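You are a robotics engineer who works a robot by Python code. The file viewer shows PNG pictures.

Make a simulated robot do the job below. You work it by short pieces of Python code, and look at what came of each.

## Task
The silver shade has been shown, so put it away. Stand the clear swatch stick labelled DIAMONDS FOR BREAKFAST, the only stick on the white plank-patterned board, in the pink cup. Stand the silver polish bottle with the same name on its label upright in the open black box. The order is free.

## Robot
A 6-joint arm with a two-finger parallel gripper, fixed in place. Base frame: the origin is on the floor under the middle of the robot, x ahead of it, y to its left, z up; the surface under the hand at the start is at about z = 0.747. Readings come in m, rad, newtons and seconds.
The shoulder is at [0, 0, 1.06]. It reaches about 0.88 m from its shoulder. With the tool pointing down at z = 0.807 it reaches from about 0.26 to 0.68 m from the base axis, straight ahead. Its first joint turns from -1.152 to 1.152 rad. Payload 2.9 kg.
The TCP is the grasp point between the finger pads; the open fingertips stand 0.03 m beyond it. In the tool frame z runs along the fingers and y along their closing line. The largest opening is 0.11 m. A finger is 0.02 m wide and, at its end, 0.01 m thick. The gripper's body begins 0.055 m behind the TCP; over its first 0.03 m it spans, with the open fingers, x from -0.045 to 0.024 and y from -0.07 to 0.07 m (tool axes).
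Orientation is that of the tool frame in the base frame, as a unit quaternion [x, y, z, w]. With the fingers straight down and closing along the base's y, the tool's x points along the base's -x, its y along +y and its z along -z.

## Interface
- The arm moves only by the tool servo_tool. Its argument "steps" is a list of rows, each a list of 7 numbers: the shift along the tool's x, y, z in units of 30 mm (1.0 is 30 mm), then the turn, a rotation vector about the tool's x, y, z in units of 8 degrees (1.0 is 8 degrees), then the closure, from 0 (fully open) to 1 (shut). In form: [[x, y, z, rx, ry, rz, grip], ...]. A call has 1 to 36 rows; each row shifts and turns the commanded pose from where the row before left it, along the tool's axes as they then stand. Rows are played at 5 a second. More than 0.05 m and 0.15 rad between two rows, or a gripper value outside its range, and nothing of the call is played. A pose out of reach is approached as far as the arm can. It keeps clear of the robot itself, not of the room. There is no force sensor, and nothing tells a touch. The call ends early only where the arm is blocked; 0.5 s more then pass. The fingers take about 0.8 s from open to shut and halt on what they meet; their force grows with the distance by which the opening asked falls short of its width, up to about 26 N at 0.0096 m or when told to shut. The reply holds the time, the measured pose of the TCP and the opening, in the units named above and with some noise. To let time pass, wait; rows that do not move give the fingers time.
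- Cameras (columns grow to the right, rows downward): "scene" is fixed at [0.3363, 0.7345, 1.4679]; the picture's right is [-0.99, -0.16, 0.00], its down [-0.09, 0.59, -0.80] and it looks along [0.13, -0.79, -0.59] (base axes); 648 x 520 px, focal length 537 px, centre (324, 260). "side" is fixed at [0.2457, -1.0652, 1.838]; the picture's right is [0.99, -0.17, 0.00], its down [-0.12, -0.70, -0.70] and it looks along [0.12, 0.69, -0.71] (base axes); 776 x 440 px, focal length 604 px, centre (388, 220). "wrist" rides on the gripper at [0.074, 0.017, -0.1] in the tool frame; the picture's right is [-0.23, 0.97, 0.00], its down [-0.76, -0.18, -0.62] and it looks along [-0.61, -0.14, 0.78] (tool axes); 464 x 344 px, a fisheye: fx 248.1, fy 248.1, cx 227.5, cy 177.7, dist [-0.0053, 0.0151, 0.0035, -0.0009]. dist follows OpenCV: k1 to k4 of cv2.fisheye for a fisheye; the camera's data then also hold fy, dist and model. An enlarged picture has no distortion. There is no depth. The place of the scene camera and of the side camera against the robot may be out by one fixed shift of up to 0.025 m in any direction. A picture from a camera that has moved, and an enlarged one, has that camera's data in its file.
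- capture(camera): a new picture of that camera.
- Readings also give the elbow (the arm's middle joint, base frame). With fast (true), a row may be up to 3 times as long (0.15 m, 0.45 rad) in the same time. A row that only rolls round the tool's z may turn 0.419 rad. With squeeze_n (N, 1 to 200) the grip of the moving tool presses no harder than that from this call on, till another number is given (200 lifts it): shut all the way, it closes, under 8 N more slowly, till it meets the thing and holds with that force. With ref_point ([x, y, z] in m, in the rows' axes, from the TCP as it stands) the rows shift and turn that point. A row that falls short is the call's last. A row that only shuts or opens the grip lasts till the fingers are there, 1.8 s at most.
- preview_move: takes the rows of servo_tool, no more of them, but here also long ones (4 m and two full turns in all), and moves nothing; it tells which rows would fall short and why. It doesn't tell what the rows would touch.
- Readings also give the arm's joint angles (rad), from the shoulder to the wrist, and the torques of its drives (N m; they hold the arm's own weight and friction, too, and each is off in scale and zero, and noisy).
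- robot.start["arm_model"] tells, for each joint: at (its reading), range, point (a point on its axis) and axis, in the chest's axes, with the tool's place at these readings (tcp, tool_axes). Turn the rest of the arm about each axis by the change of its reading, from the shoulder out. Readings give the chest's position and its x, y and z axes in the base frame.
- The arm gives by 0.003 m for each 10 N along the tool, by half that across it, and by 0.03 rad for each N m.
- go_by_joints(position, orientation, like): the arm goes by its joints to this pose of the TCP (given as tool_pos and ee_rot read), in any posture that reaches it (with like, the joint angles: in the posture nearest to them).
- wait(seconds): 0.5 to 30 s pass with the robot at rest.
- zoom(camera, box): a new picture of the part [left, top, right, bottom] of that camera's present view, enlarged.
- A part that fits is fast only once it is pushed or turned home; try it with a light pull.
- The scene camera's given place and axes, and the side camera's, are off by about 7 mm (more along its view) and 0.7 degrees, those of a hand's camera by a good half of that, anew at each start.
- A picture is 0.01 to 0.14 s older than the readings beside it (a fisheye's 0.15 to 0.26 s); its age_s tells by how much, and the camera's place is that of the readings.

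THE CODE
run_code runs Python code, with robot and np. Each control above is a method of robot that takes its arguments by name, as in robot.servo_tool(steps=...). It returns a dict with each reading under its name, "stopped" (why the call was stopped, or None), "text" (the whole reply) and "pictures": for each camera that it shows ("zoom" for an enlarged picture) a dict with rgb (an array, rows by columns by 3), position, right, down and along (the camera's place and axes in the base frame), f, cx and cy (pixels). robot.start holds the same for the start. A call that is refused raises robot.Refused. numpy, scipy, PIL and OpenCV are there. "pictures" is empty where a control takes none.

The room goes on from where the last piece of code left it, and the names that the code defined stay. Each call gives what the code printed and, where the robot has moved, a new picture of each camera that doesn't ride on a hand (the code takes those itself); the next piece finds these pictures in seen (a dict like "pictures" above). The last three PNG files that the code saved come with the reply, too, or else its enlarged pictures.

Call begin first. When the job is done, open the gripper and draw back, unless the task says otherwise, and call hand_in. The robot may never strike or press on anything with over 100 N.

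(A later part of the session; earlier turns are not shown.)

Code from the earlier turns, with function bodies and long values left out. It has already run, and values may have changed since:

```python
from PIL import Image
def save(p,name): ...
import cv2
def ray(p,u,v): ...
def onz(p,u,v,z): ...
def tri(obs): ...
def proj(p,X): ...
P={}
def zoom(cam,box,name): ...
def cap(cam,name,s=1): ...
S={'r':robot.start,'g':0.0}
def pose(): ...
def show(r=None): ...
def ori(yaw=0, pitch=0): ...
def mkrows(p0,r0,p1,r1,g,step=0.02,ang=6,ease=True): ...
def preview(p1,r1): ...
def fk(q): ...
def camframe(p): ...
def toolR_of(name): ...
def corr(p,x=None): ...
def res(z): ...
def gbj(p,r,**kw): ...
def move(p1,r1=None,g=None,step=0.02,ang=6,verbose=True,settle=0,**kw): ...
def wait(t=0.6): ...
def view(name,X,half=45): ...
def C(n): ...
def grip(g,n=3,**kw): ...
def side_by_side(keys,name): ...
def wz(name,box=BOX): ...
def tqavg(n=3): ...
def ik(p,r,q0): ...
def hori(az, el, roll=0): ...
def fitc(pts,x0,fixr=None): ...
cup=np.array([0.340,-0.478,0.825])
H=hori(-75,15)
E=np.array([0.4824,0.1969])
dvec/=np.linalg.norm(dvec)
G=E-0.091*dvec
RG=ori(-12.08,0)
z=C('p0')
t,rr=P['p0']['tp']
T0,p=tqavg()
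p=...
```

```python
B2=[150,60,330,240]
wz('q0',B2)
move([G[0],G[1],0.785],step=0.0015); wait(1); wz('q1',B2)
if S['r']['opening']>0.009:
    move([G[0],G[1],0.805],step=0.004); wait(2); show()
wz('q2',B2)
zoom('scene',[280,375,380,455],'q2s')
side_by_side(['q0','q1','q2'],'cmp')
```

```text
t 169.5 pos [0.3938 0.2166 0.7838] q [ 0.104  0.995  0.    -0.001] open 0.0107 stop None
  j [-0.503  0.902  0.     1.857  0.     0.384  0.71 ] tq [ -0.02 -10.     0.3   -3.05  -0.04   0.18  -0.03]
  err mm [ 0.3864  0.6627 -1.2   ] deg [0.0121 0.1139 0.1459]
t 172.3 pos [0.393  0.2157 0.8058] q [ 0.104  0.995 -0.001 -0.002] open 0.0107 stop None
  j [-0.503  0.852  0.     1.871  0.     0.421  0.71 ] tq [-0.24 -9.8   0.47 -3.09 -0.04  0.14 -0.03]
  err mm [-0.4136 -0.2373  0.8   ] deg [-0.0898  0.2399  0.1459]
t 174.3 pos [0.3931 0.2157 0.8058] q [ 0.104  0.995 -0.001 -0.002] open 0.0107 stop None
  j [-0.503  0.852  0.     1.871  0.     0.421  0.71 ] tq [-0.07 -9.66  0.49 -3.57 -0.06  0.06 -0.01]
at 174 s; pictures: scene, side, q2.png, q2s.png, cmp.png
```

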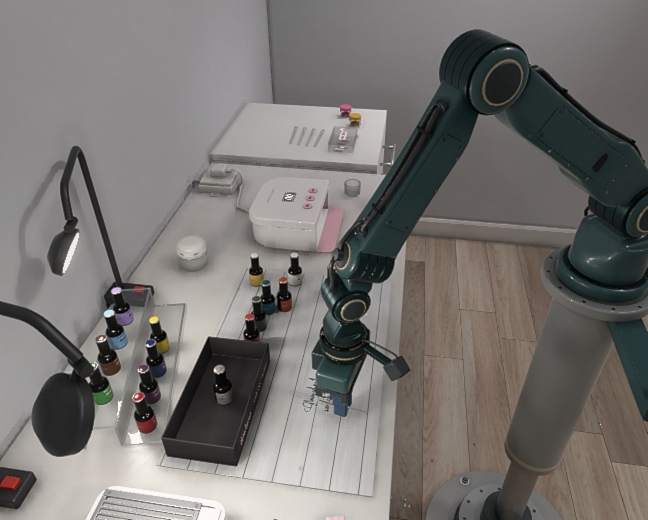

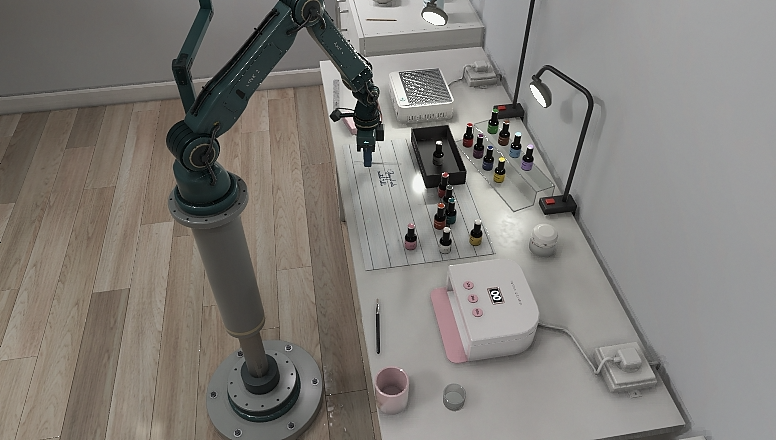

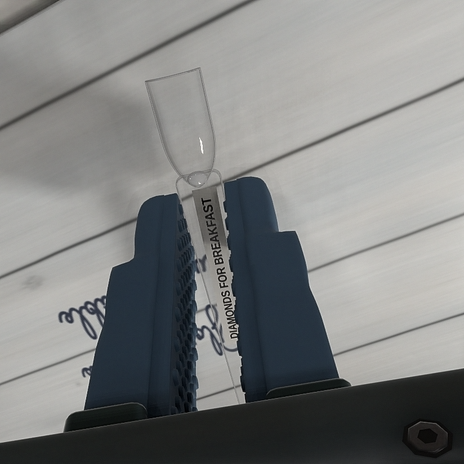

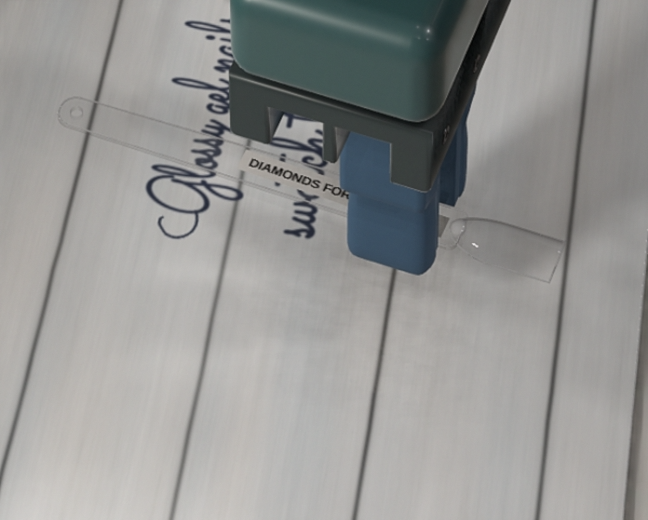

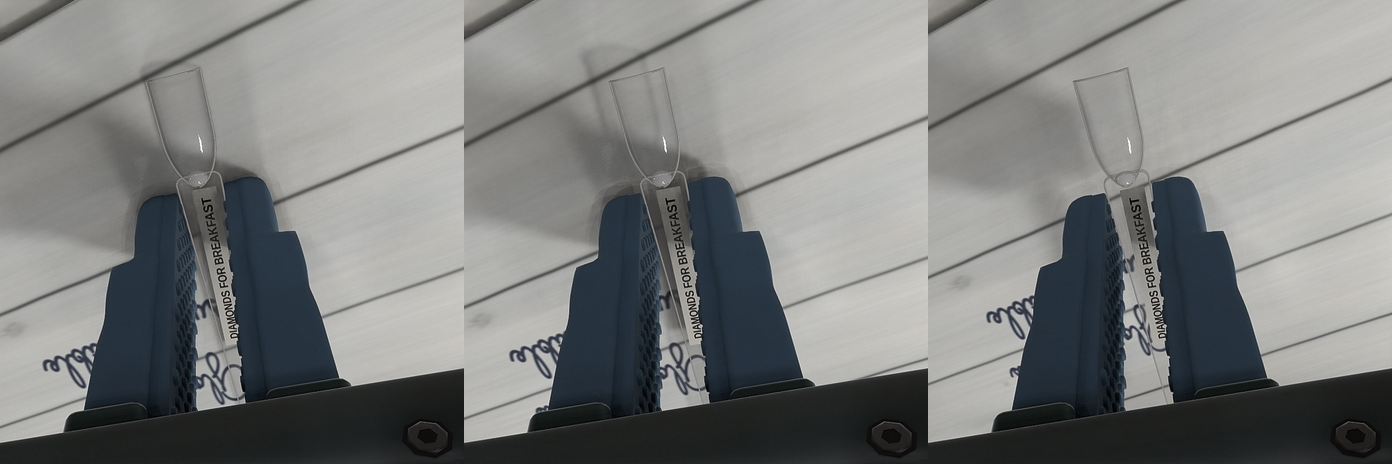

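```python
def held(): 
    assert 0.009<S['r']['opening']<0.0125, S['r']['opening']
move([G[0],G[1],0.93],step=0.012,verbose=False); held()
move([0.41,0.0,0.96],ori(30,0),step=0.018,ang=4,verbose=False); held()
move([0.39,-0.34,0.98],ori(105,0),step=0.018,ang=4); held()
wz('r0',B2)
preview([0.36,-0.43,0.98],H)
move([0.36,-0.43,0.98],H,step=0.015,ang=3.5); held(); wait()
wz('r1',B2)
side_by_side(['q2','r0','r1'],'cmp')
zoom('side',[330,280,450,420],'r1s')
```

```text
t 185.3 pos [ 0.3897 -0.3391  0.9782] q [ 0.794 -0.608 -0.001  0.   ] open 0.0107 stop None
  j [ 0.714  0.644  0.     1.539  0.002  0.96  -2.55 ] tq [-0.78 -9.68  0.29 -6.12  0.14 -0.14  0.09]
  err mm [-0.3  0.9 -1.8] deg [0.0698 0.0909 0.1143]
every row is in reach
t 190.6 pos [ 0.3605 -0.429   0.9797] q [ 0.63  -0.483  0.482  0.371] open 0.0107 stop None
  j [ 0.534  0.791  0.     2.066  0.988 -0.63  -2.164] tq [ 0.09 -9.06  0.39 -3.87  2.06 -0.78  0.08]
  err mm [ 0.5  1.  -0.3] deg [ 0.0509  0.1232 -0.0335]
at 191 s; pictures: scene, side, r1.png, cmp.png, r1s.png
```

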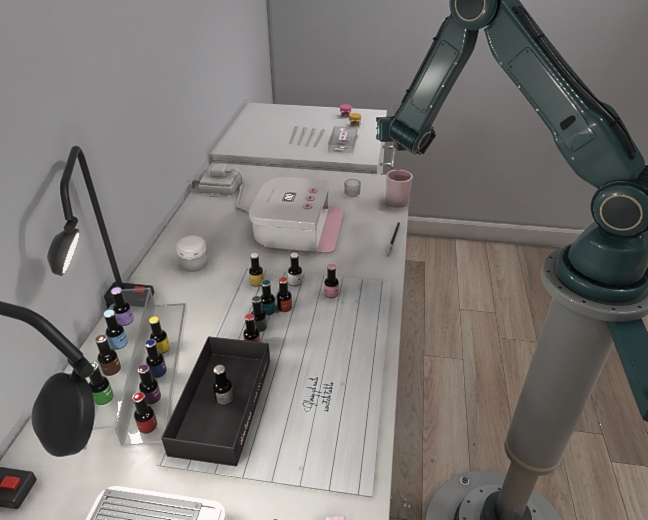

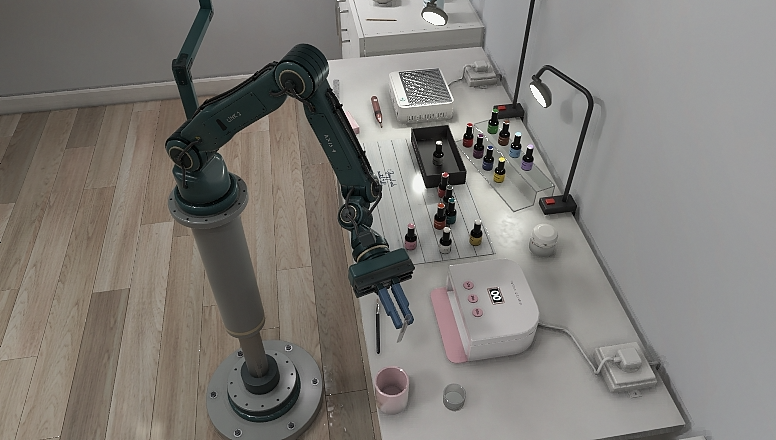

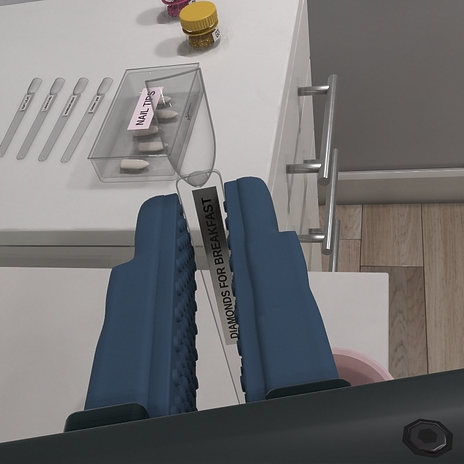

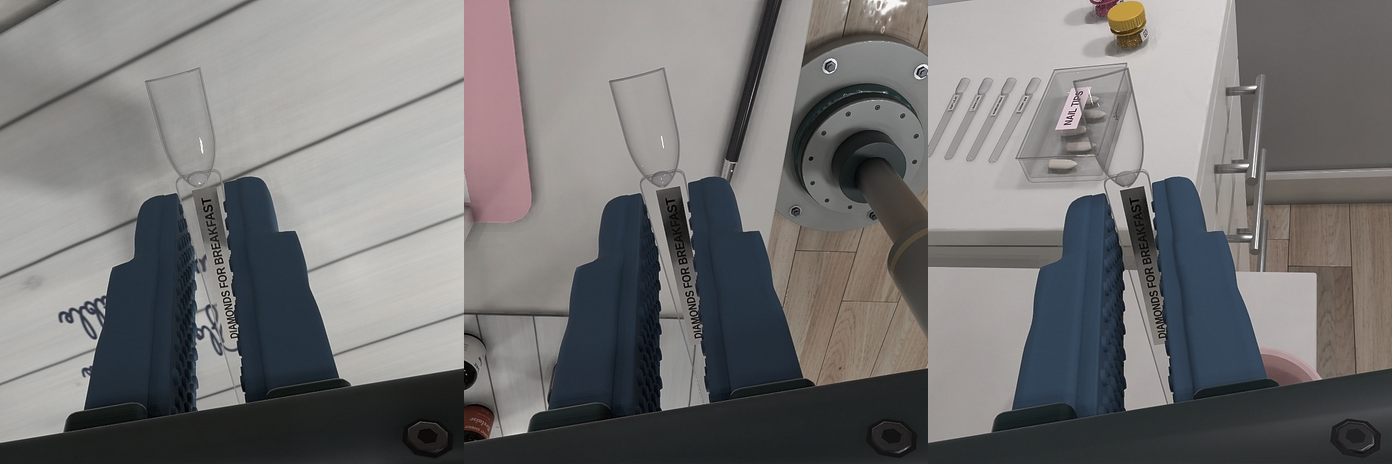

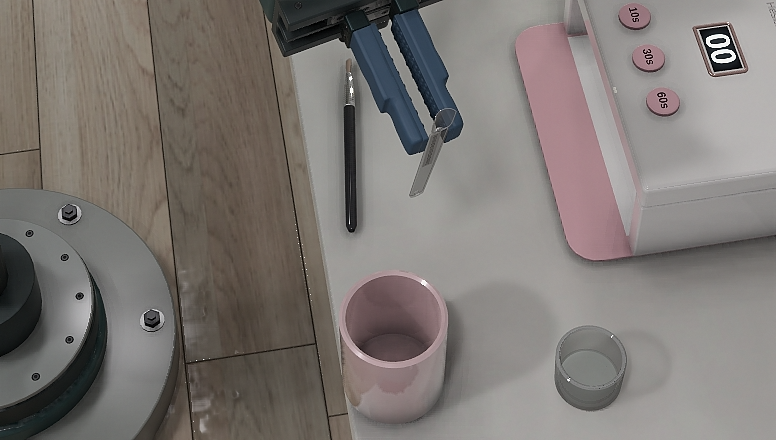

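```python
foot=np.array([-0.091,0,0.029])
def tcp_for(f,r=H): return np.array(f)-r.apply(foot)
def footnow():
    p,r=pose(); return p+r.apply(foot)
az=np.array([np.cos(np.radians(-75)),np.sin(np.radians(-75))])
F=cup[:2]-0.002*az
move(tcp_for([F[0],F[1],0.875]),H,step=0.01,verbose=False); held()
move(tcp_for([F[0],F[1],0.835]),H,step=0.008); wait(); held(); print(footnow())
zoom('side',[360,325,430,420],'i0s'); zoom('scene',[365,130,445,215],'i0c'); wz('i0',B2)
```

```text
t 194.8 pos [ 0.3375 -0.4735  0.93  ] q [ 0.632 -0.482  0.481  0.37 ] open 0.0107 stop None
  j [ 0.658  0.927  0.     1.997  0.946 -0.766 -2.18 ] tq [ 0.12 -9.9   0.34 -3.37  1.87 -0.92  0.02]
  err mm [-0.8282 -1.7392 -0.405 ] deg [0.2079 0.2932 0.1621]
[ 0.3382 -0.4774  0.8347]
at 195 s; pictures: scene, side, i0s.png, i0c.png, i0.png
```

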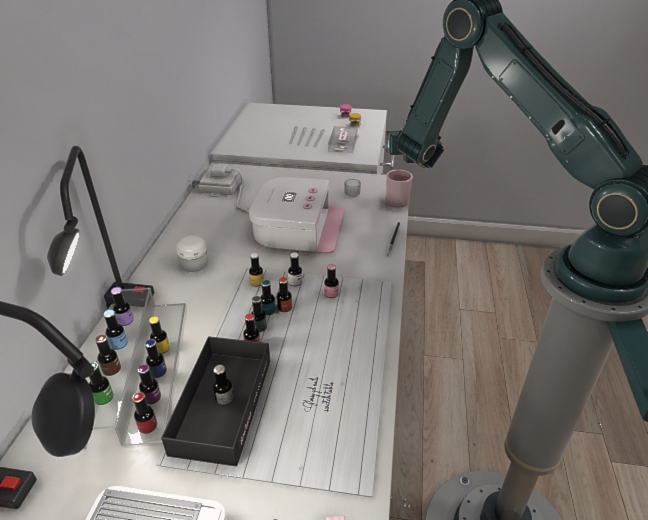

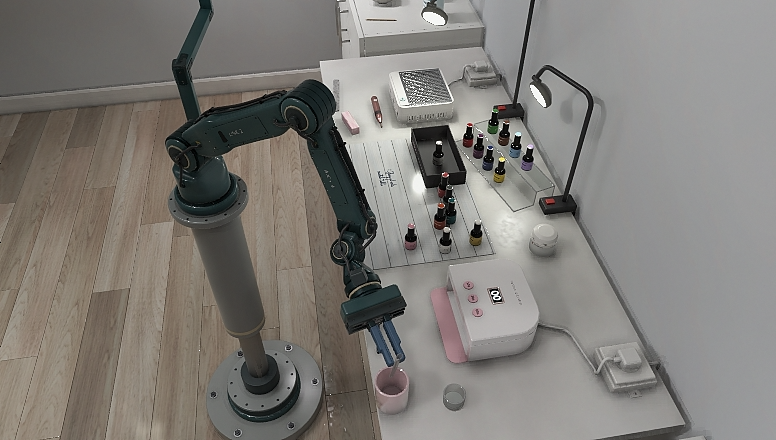

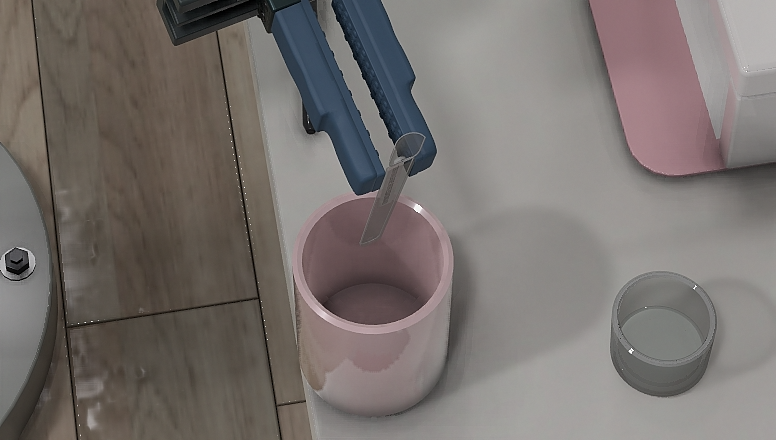

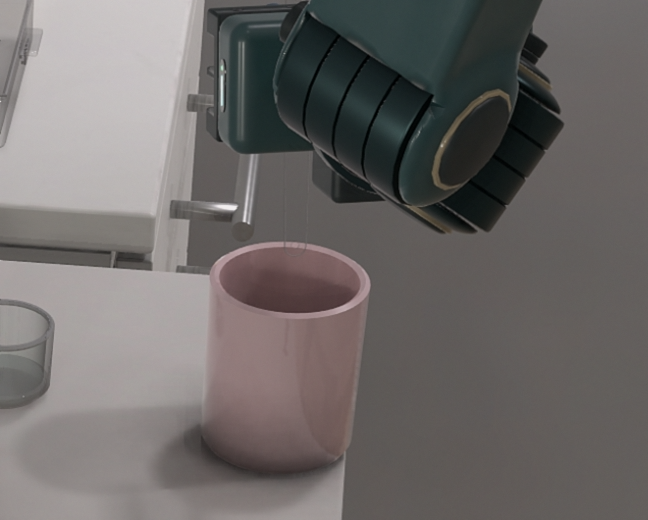

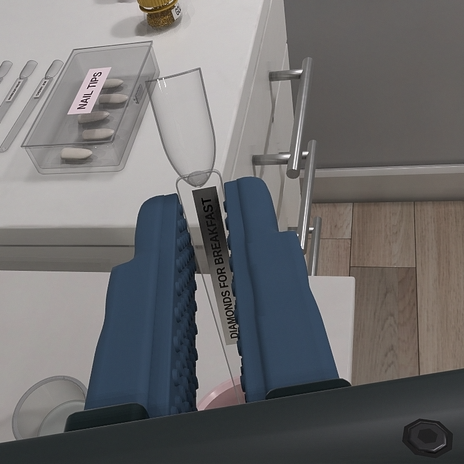

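```python
move(tcp_for([F[0],F[1],0.79]),H,step=0.007,verbose=False); held(); print(footnow())
move(tcp_for([F[0],F[1],0.766]),H,step=0.004); wait(); held(); print(footnow())
zoom('side',[360,335,430,420],'i1s'); wz('i1',B2)
```

```text
[ 0.3383 -0.4755  0.7896]
t 199.5 pos [ 0.3386 -0.4712  0.8616] q [ 0.631 -0.483  0.481  0.37 ] open 0.0107 stop None
  j [ 0.646  1.126  0.     1.918  1.056 -0.82  -2.03 ] tq [ -0.06 -10.11   0.54  -2.64   2.06  -0.81   0.04]
  err mm [0.2718 0.5608 0.195 ] deg [0.2208 0.1954 0.0347]
[ 0.3393 -0.4753  0.7664]
at 200 s; pictures: scene, side, i1s.png, i1.png
```

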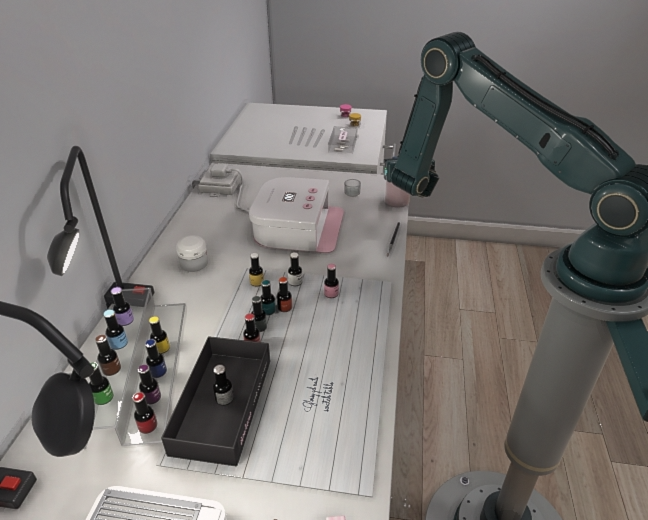

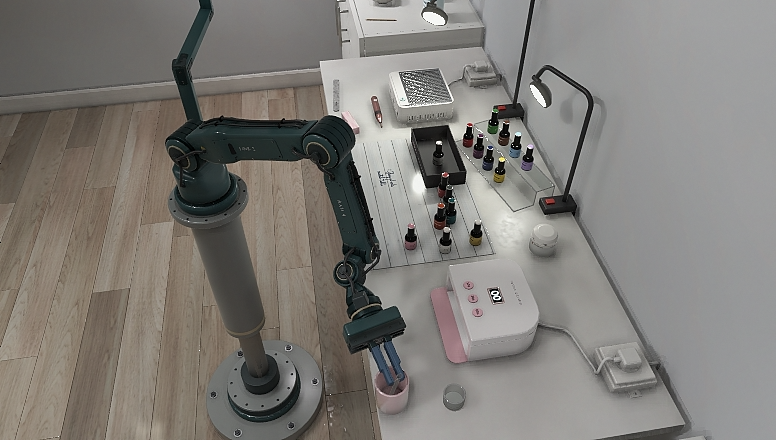

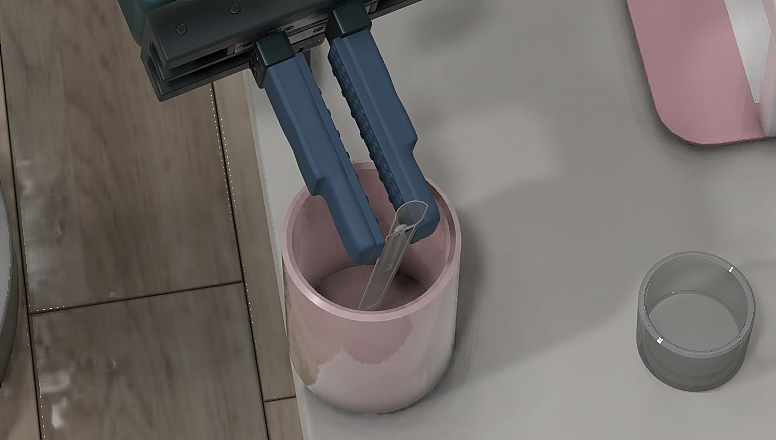

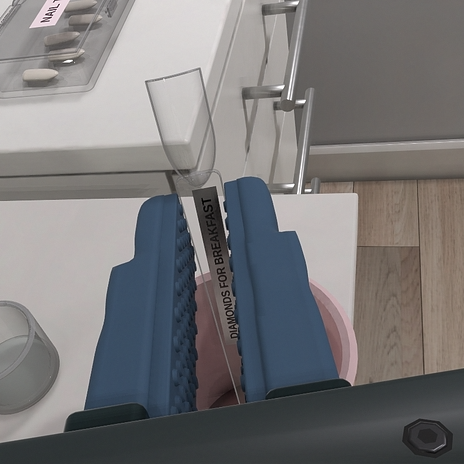

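```python
def gray(p): return cv2.cvtColor(np.asarray(p['rgb']).astype(np.uint8),cv2.COLOR_RGB2GRAY).astype(np.float32)
tmpl=gray(P['i1'])[195:300,202:224]
def shift(name):
    g=gray(P[name])[175:320,182:244]
    m=cv2.matchTemplate(g,tmpl,cv2.TM_CCOEFF_NORMED); _,v,_,l=cv2.minMaxLoc(m); return (l[0]-20,l[1]-20,round(v,2))
T0,p=tqavg(3)
for zz in np.arange(0.763,0.7520,-0.0015):
    move(tcp_for([F[0],F[1],zz]),H,verbose=False)
    T,p=tqavg(2); wz('i2',B2); sh=shift('i2')
    print(round(zz,4),footnow(),np.round(T-T0,2),S['r']['opening'],sh)
    if max(abs(sh[0]),abs(sh[1]))>=2 or (T[1]-T0[1]>0.7): break
zoom('side',[360,335,430,420],'i2s')
```

```text
0.763 [ 0.3402 -0.4764  0.7619] [-0.03 -0.18  0.07  0.14 -0.02 -0.   -0.  ] 0.0107 (0, 0, 0.98)
0.7615 [ 0.3391 -0.4758  0.761 ] [-0.06 -0.18  0.04  0.14 -0.03  0.04 -0.01] 0.0107 (0, 0, 0.97)
0.76 [ 0.3389 -0.4763  0.7592] [ 0.01 -0.05  0.28  0.21 -0.03  0.02 -0.01] 0.0107 (0, 0, 0.95)
0.7585 [ 0.3385 -0.4749  0.7594] [-0.09 -0.24  0.01 -0.   -0.01  0.01  0.  ] 0.0107 (0, 0, 0.93)
0.757 [ 0.3404 -0.4752  0.757 ] [-0.08 -0.33  0.12  0.15 -0.03  0.03 -0.02] 0.0107 (0, 0, 0.91)
0.7555 [ 0.3396 -0.4748  0.7549] [ 0.01 -0.37  0.05  0.27 -0.01  0.01 -0.01] 0.0107 (0, 0, 0.87)
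0.754 [ 0.34   -0.4768  0.7553] [ 0.01 -0.08  0.07  0.22  0.02  0.03 -0.01] 0.0107 (0, 0, 0.85)
0.7525 [ 0.3397 -0.4766  0.7538] [-0.15  0.3   0.09  0.38 -0.23  0.09  0.03] 0.0107 (0, 0, 0.85)
at 214 s; pictures: scene, side, i2.png, i2s.png
```

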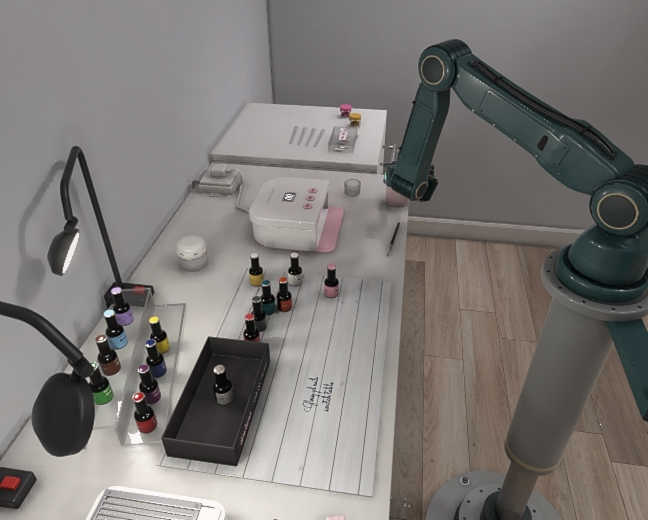

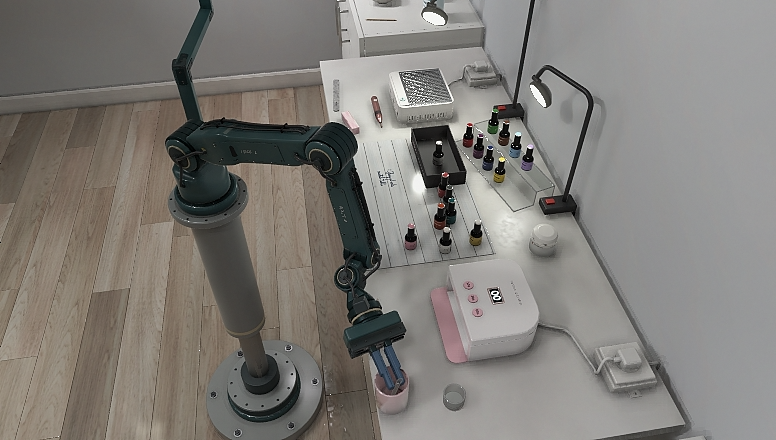

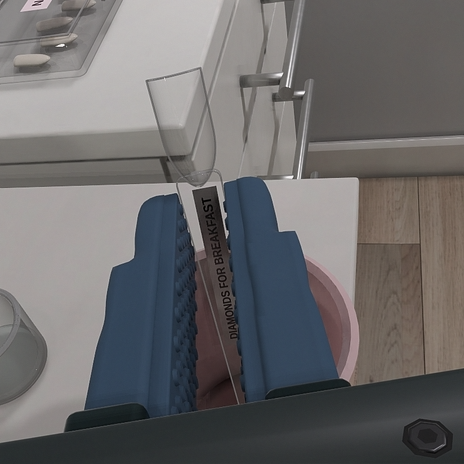

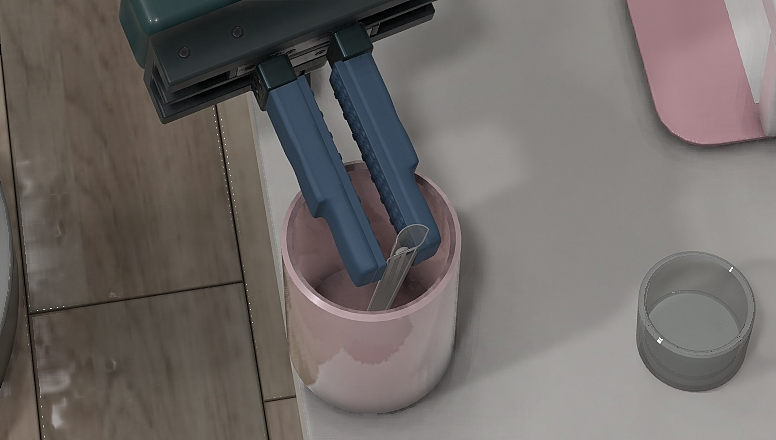

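```python
move(tcp_for([F[0],F[1],0.7535]),H,verbose=False)
grip(0.83,4); wait(1.5)
wz('j0',B2); zoom('side',[360,335,430,420],'j0s')
```

```text
t 215.4 pos [ 0.3389 -0.4722  0.8492] q [ 0.631 -0.483  0.482  0.371] open 0.0186 stop None
  j [ 0.648  1.161  0.     1.892  1.066 -0.827 -2.016] tq [ -0.05 -10.39   0.54  -2.26   1.93  -0.61  -0.01]
at 217 s; pictures: scene, side, j0.png, j0s.png
```

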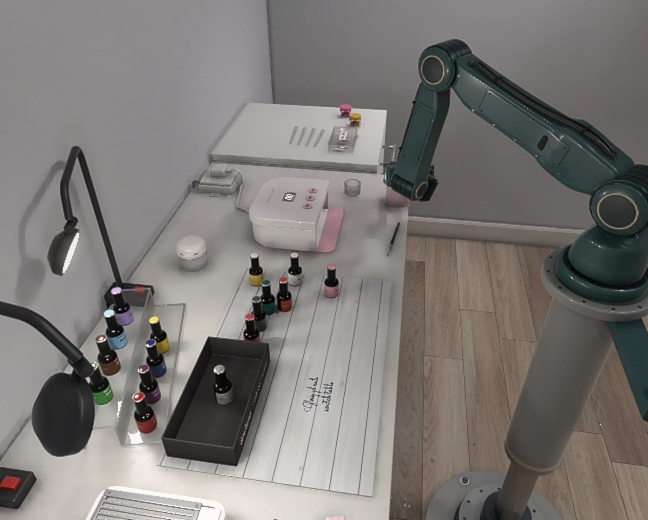

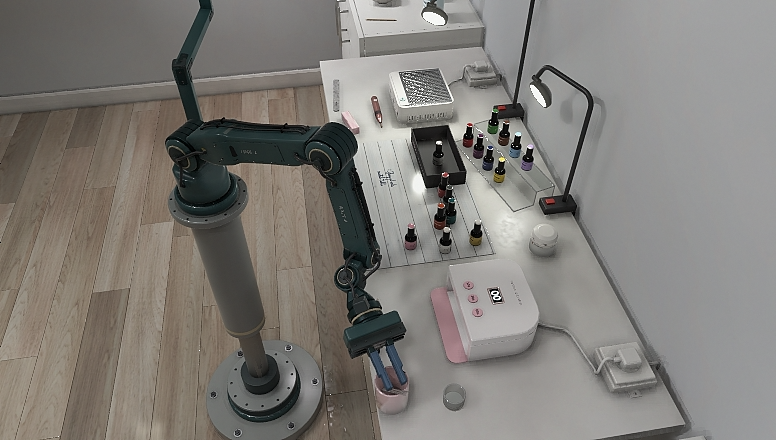

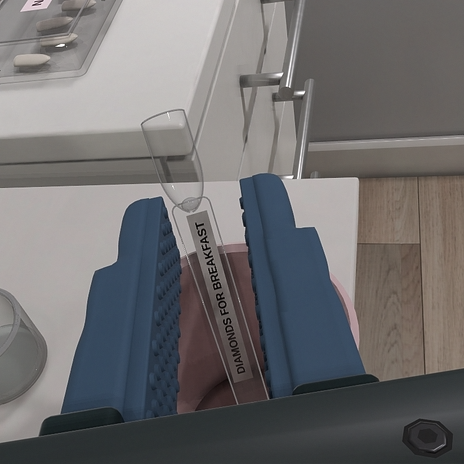

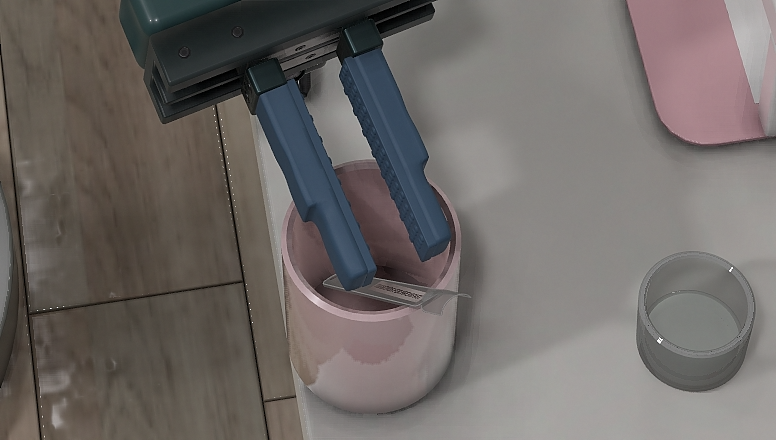

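```python
p0=S['cmd'][0]
move(p0+H.apply([0.012,0,-0.03]),H,step=0.006,verbose=False)
move(p0+H.apply([0.012,0,-0.03])+[0,0.0,0.09],H,step=0.012,verbose=False)
move([0.37,-0.38,0.99],ori(105,0),g=0.0,ang=6,verbose=False)
move([0.35,-0.46,0.97],ori(15,0),ang=8); wait()
view('f0',cup,65)
zoom('side',[360,345,430,420],'f0s'); zoom('scene',[365,140,435,215],'f0c')
```

```text
t 228.2 pos [ 0.3476 -0.4607  0.9694] q [-0.13   0.992  0.001  0.001] open 0.1101 stop None
  j [ 0.927  0.817  0.     1.237 -0.009  1.089 -1.178] tq [  0.27 -11.3    0.57  -7.16  -0.12   0.09   0.06]
  err mm [-2.4 -0.7 -0.6] deg [ 0.1285 -0.0986 -0.0681]
at 229 s; pictures: scene, side, f0.png, f0s.png, f0c.png
```

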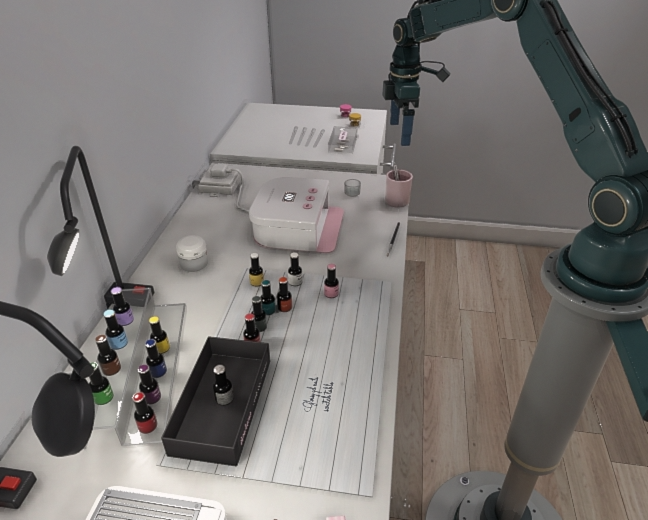

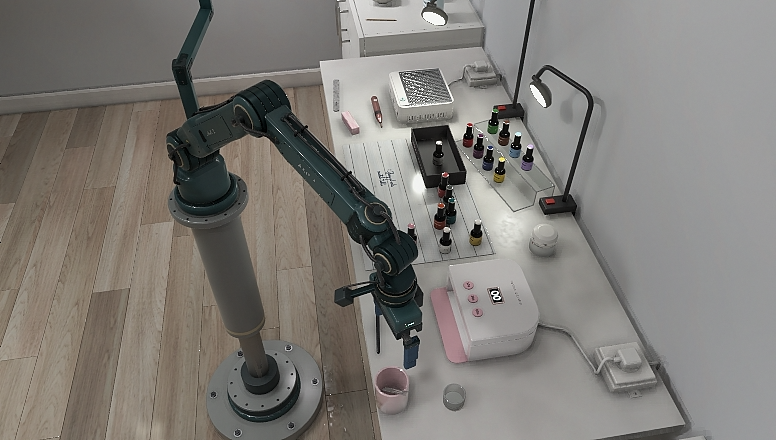

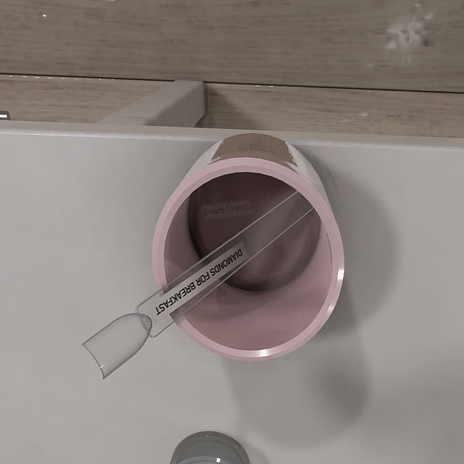

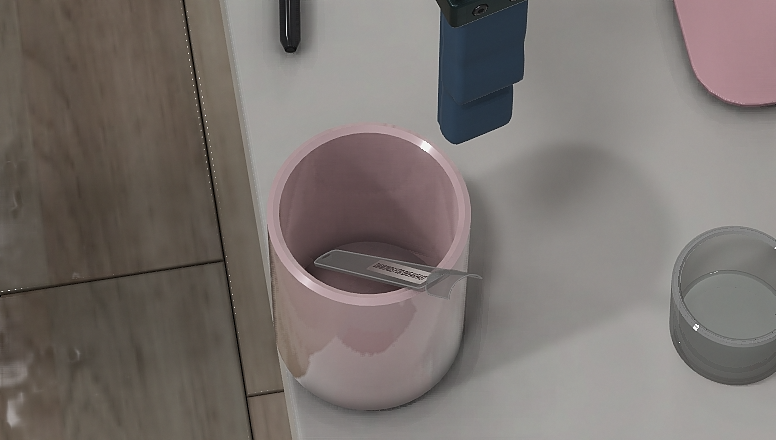

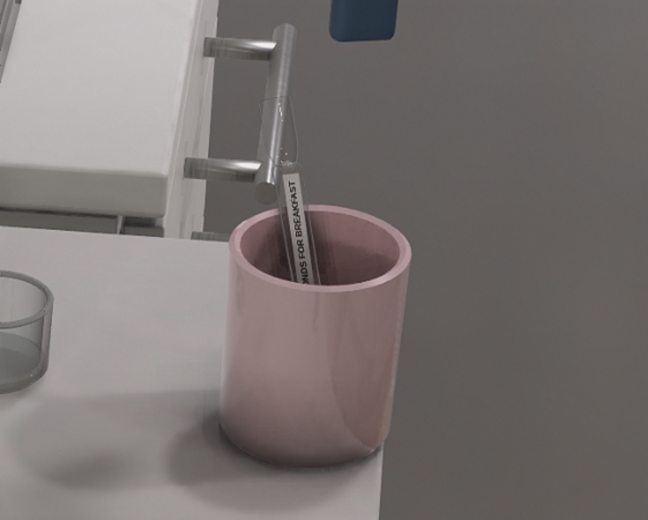

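```python
move([0.37,-0.40,1.03],ori(5,0),verbose=False)
move([0.449,0.017,1.067],ori(0,0),step=0.03); wait(3); show()
out=[]
for cam in ['scene','side']:
    p=cap(cam,'end_'+cam); a=robot.start['pictures'][cam]['rgb'].astype(float); b=p['rgb'].astype(float)
    d=np.clip(cv2.GaussianBlur(np.abs(a-b*a.mean()/b.mean()).max(2),(3,3),0)*4,0,255).astype(np.uint8)
    out.append(np.pad(d,((0,520-d.shape[0]),(0,0))))
zoom('side',[390,110,500,260],'e1'); zoom('scene',[365,140,435,215],'e2')
Image.fromarray(np.hstack(out)).save('diff.png')
```

```text
t 234.5 pos [0.4474 0.0182 1.0697] q [-0.002  1.    -0.001 -0.002] open 0.1101 stop None
  j [-0.04   0.367  0.     1.696  0.002  1.082  0.037] tq [ 0.54 -7.52  0.35 -6.73 -0.13 -0.06  0.03]
  err mm [-1.6  1.2  2.7] deg [-0.1146  0.2292  0.2292]
t 237.5 pos [0.4478 0.0174 1.0681] q [-0.002  1.     0.    -0.002] open 0.1101 stop None
  j [-0.038  0.367  0.     1.696  0.     1.082  0.035] tq [ 0.17 -7.82  0.53 -6.56  0.01  0.   -0.02]
at 237 s; pictures: scene, side, e1.png, e2.png, diff.png
```

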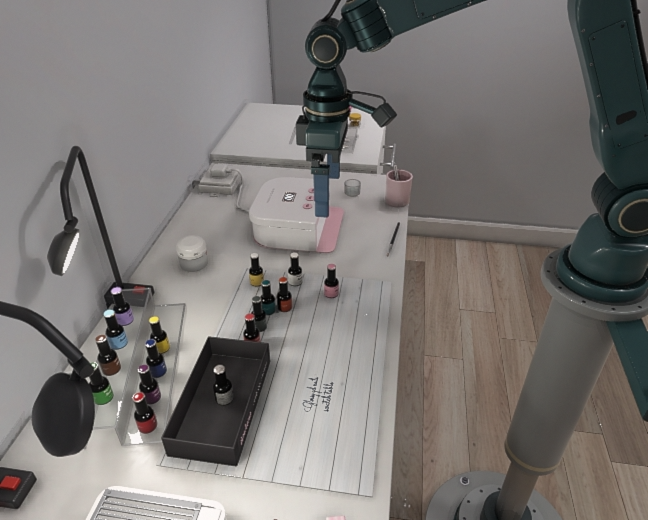

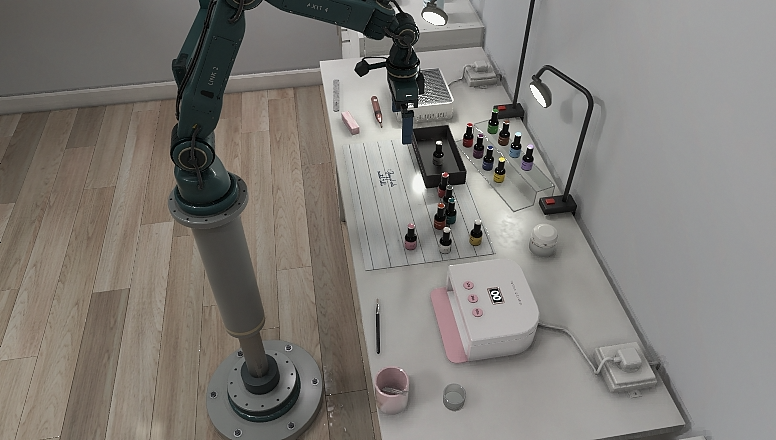

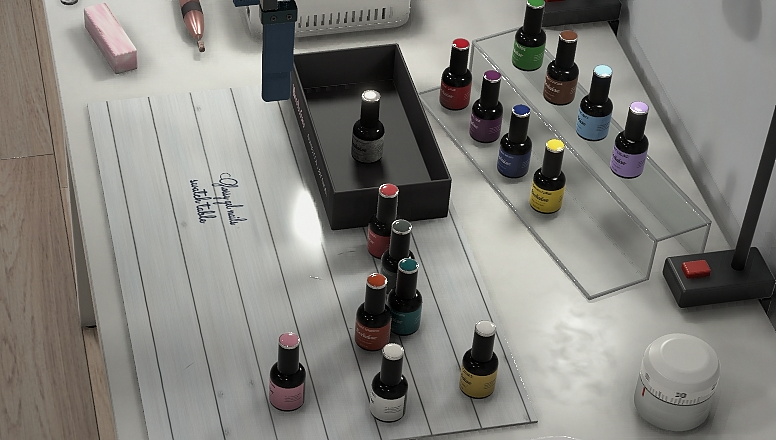

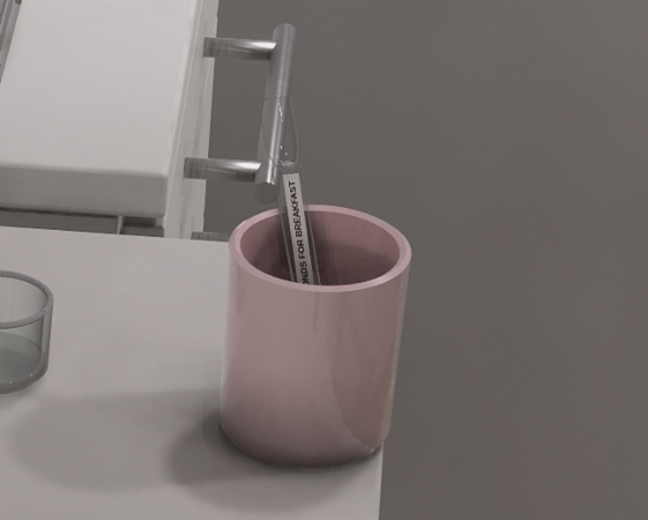

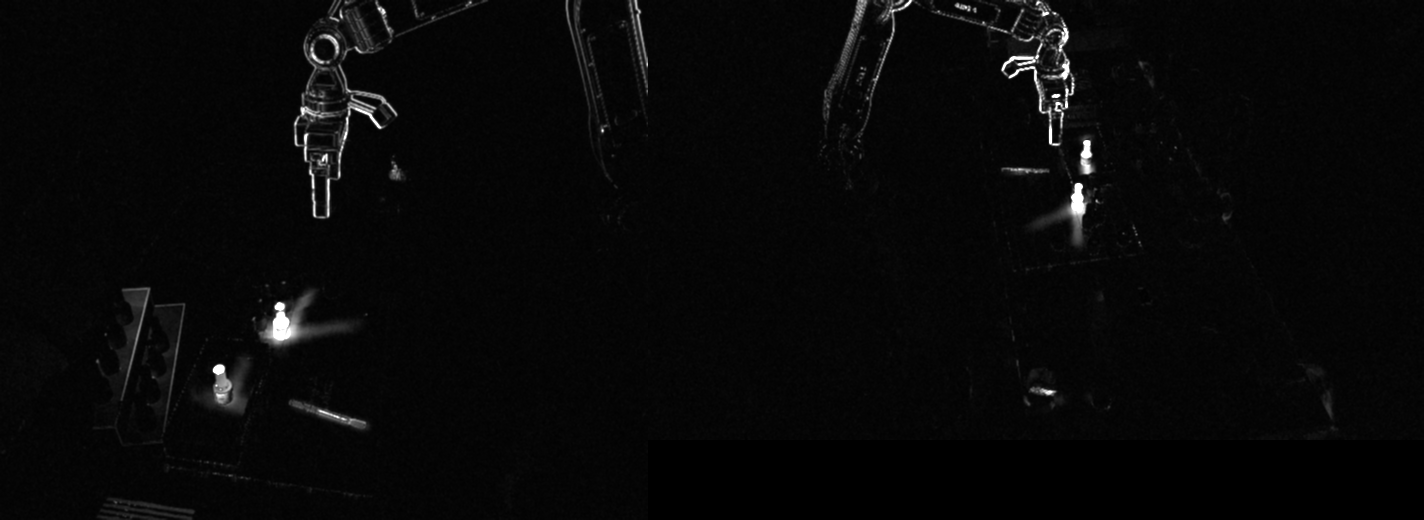

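Request:
hand_in()

```text
Handed in.
```

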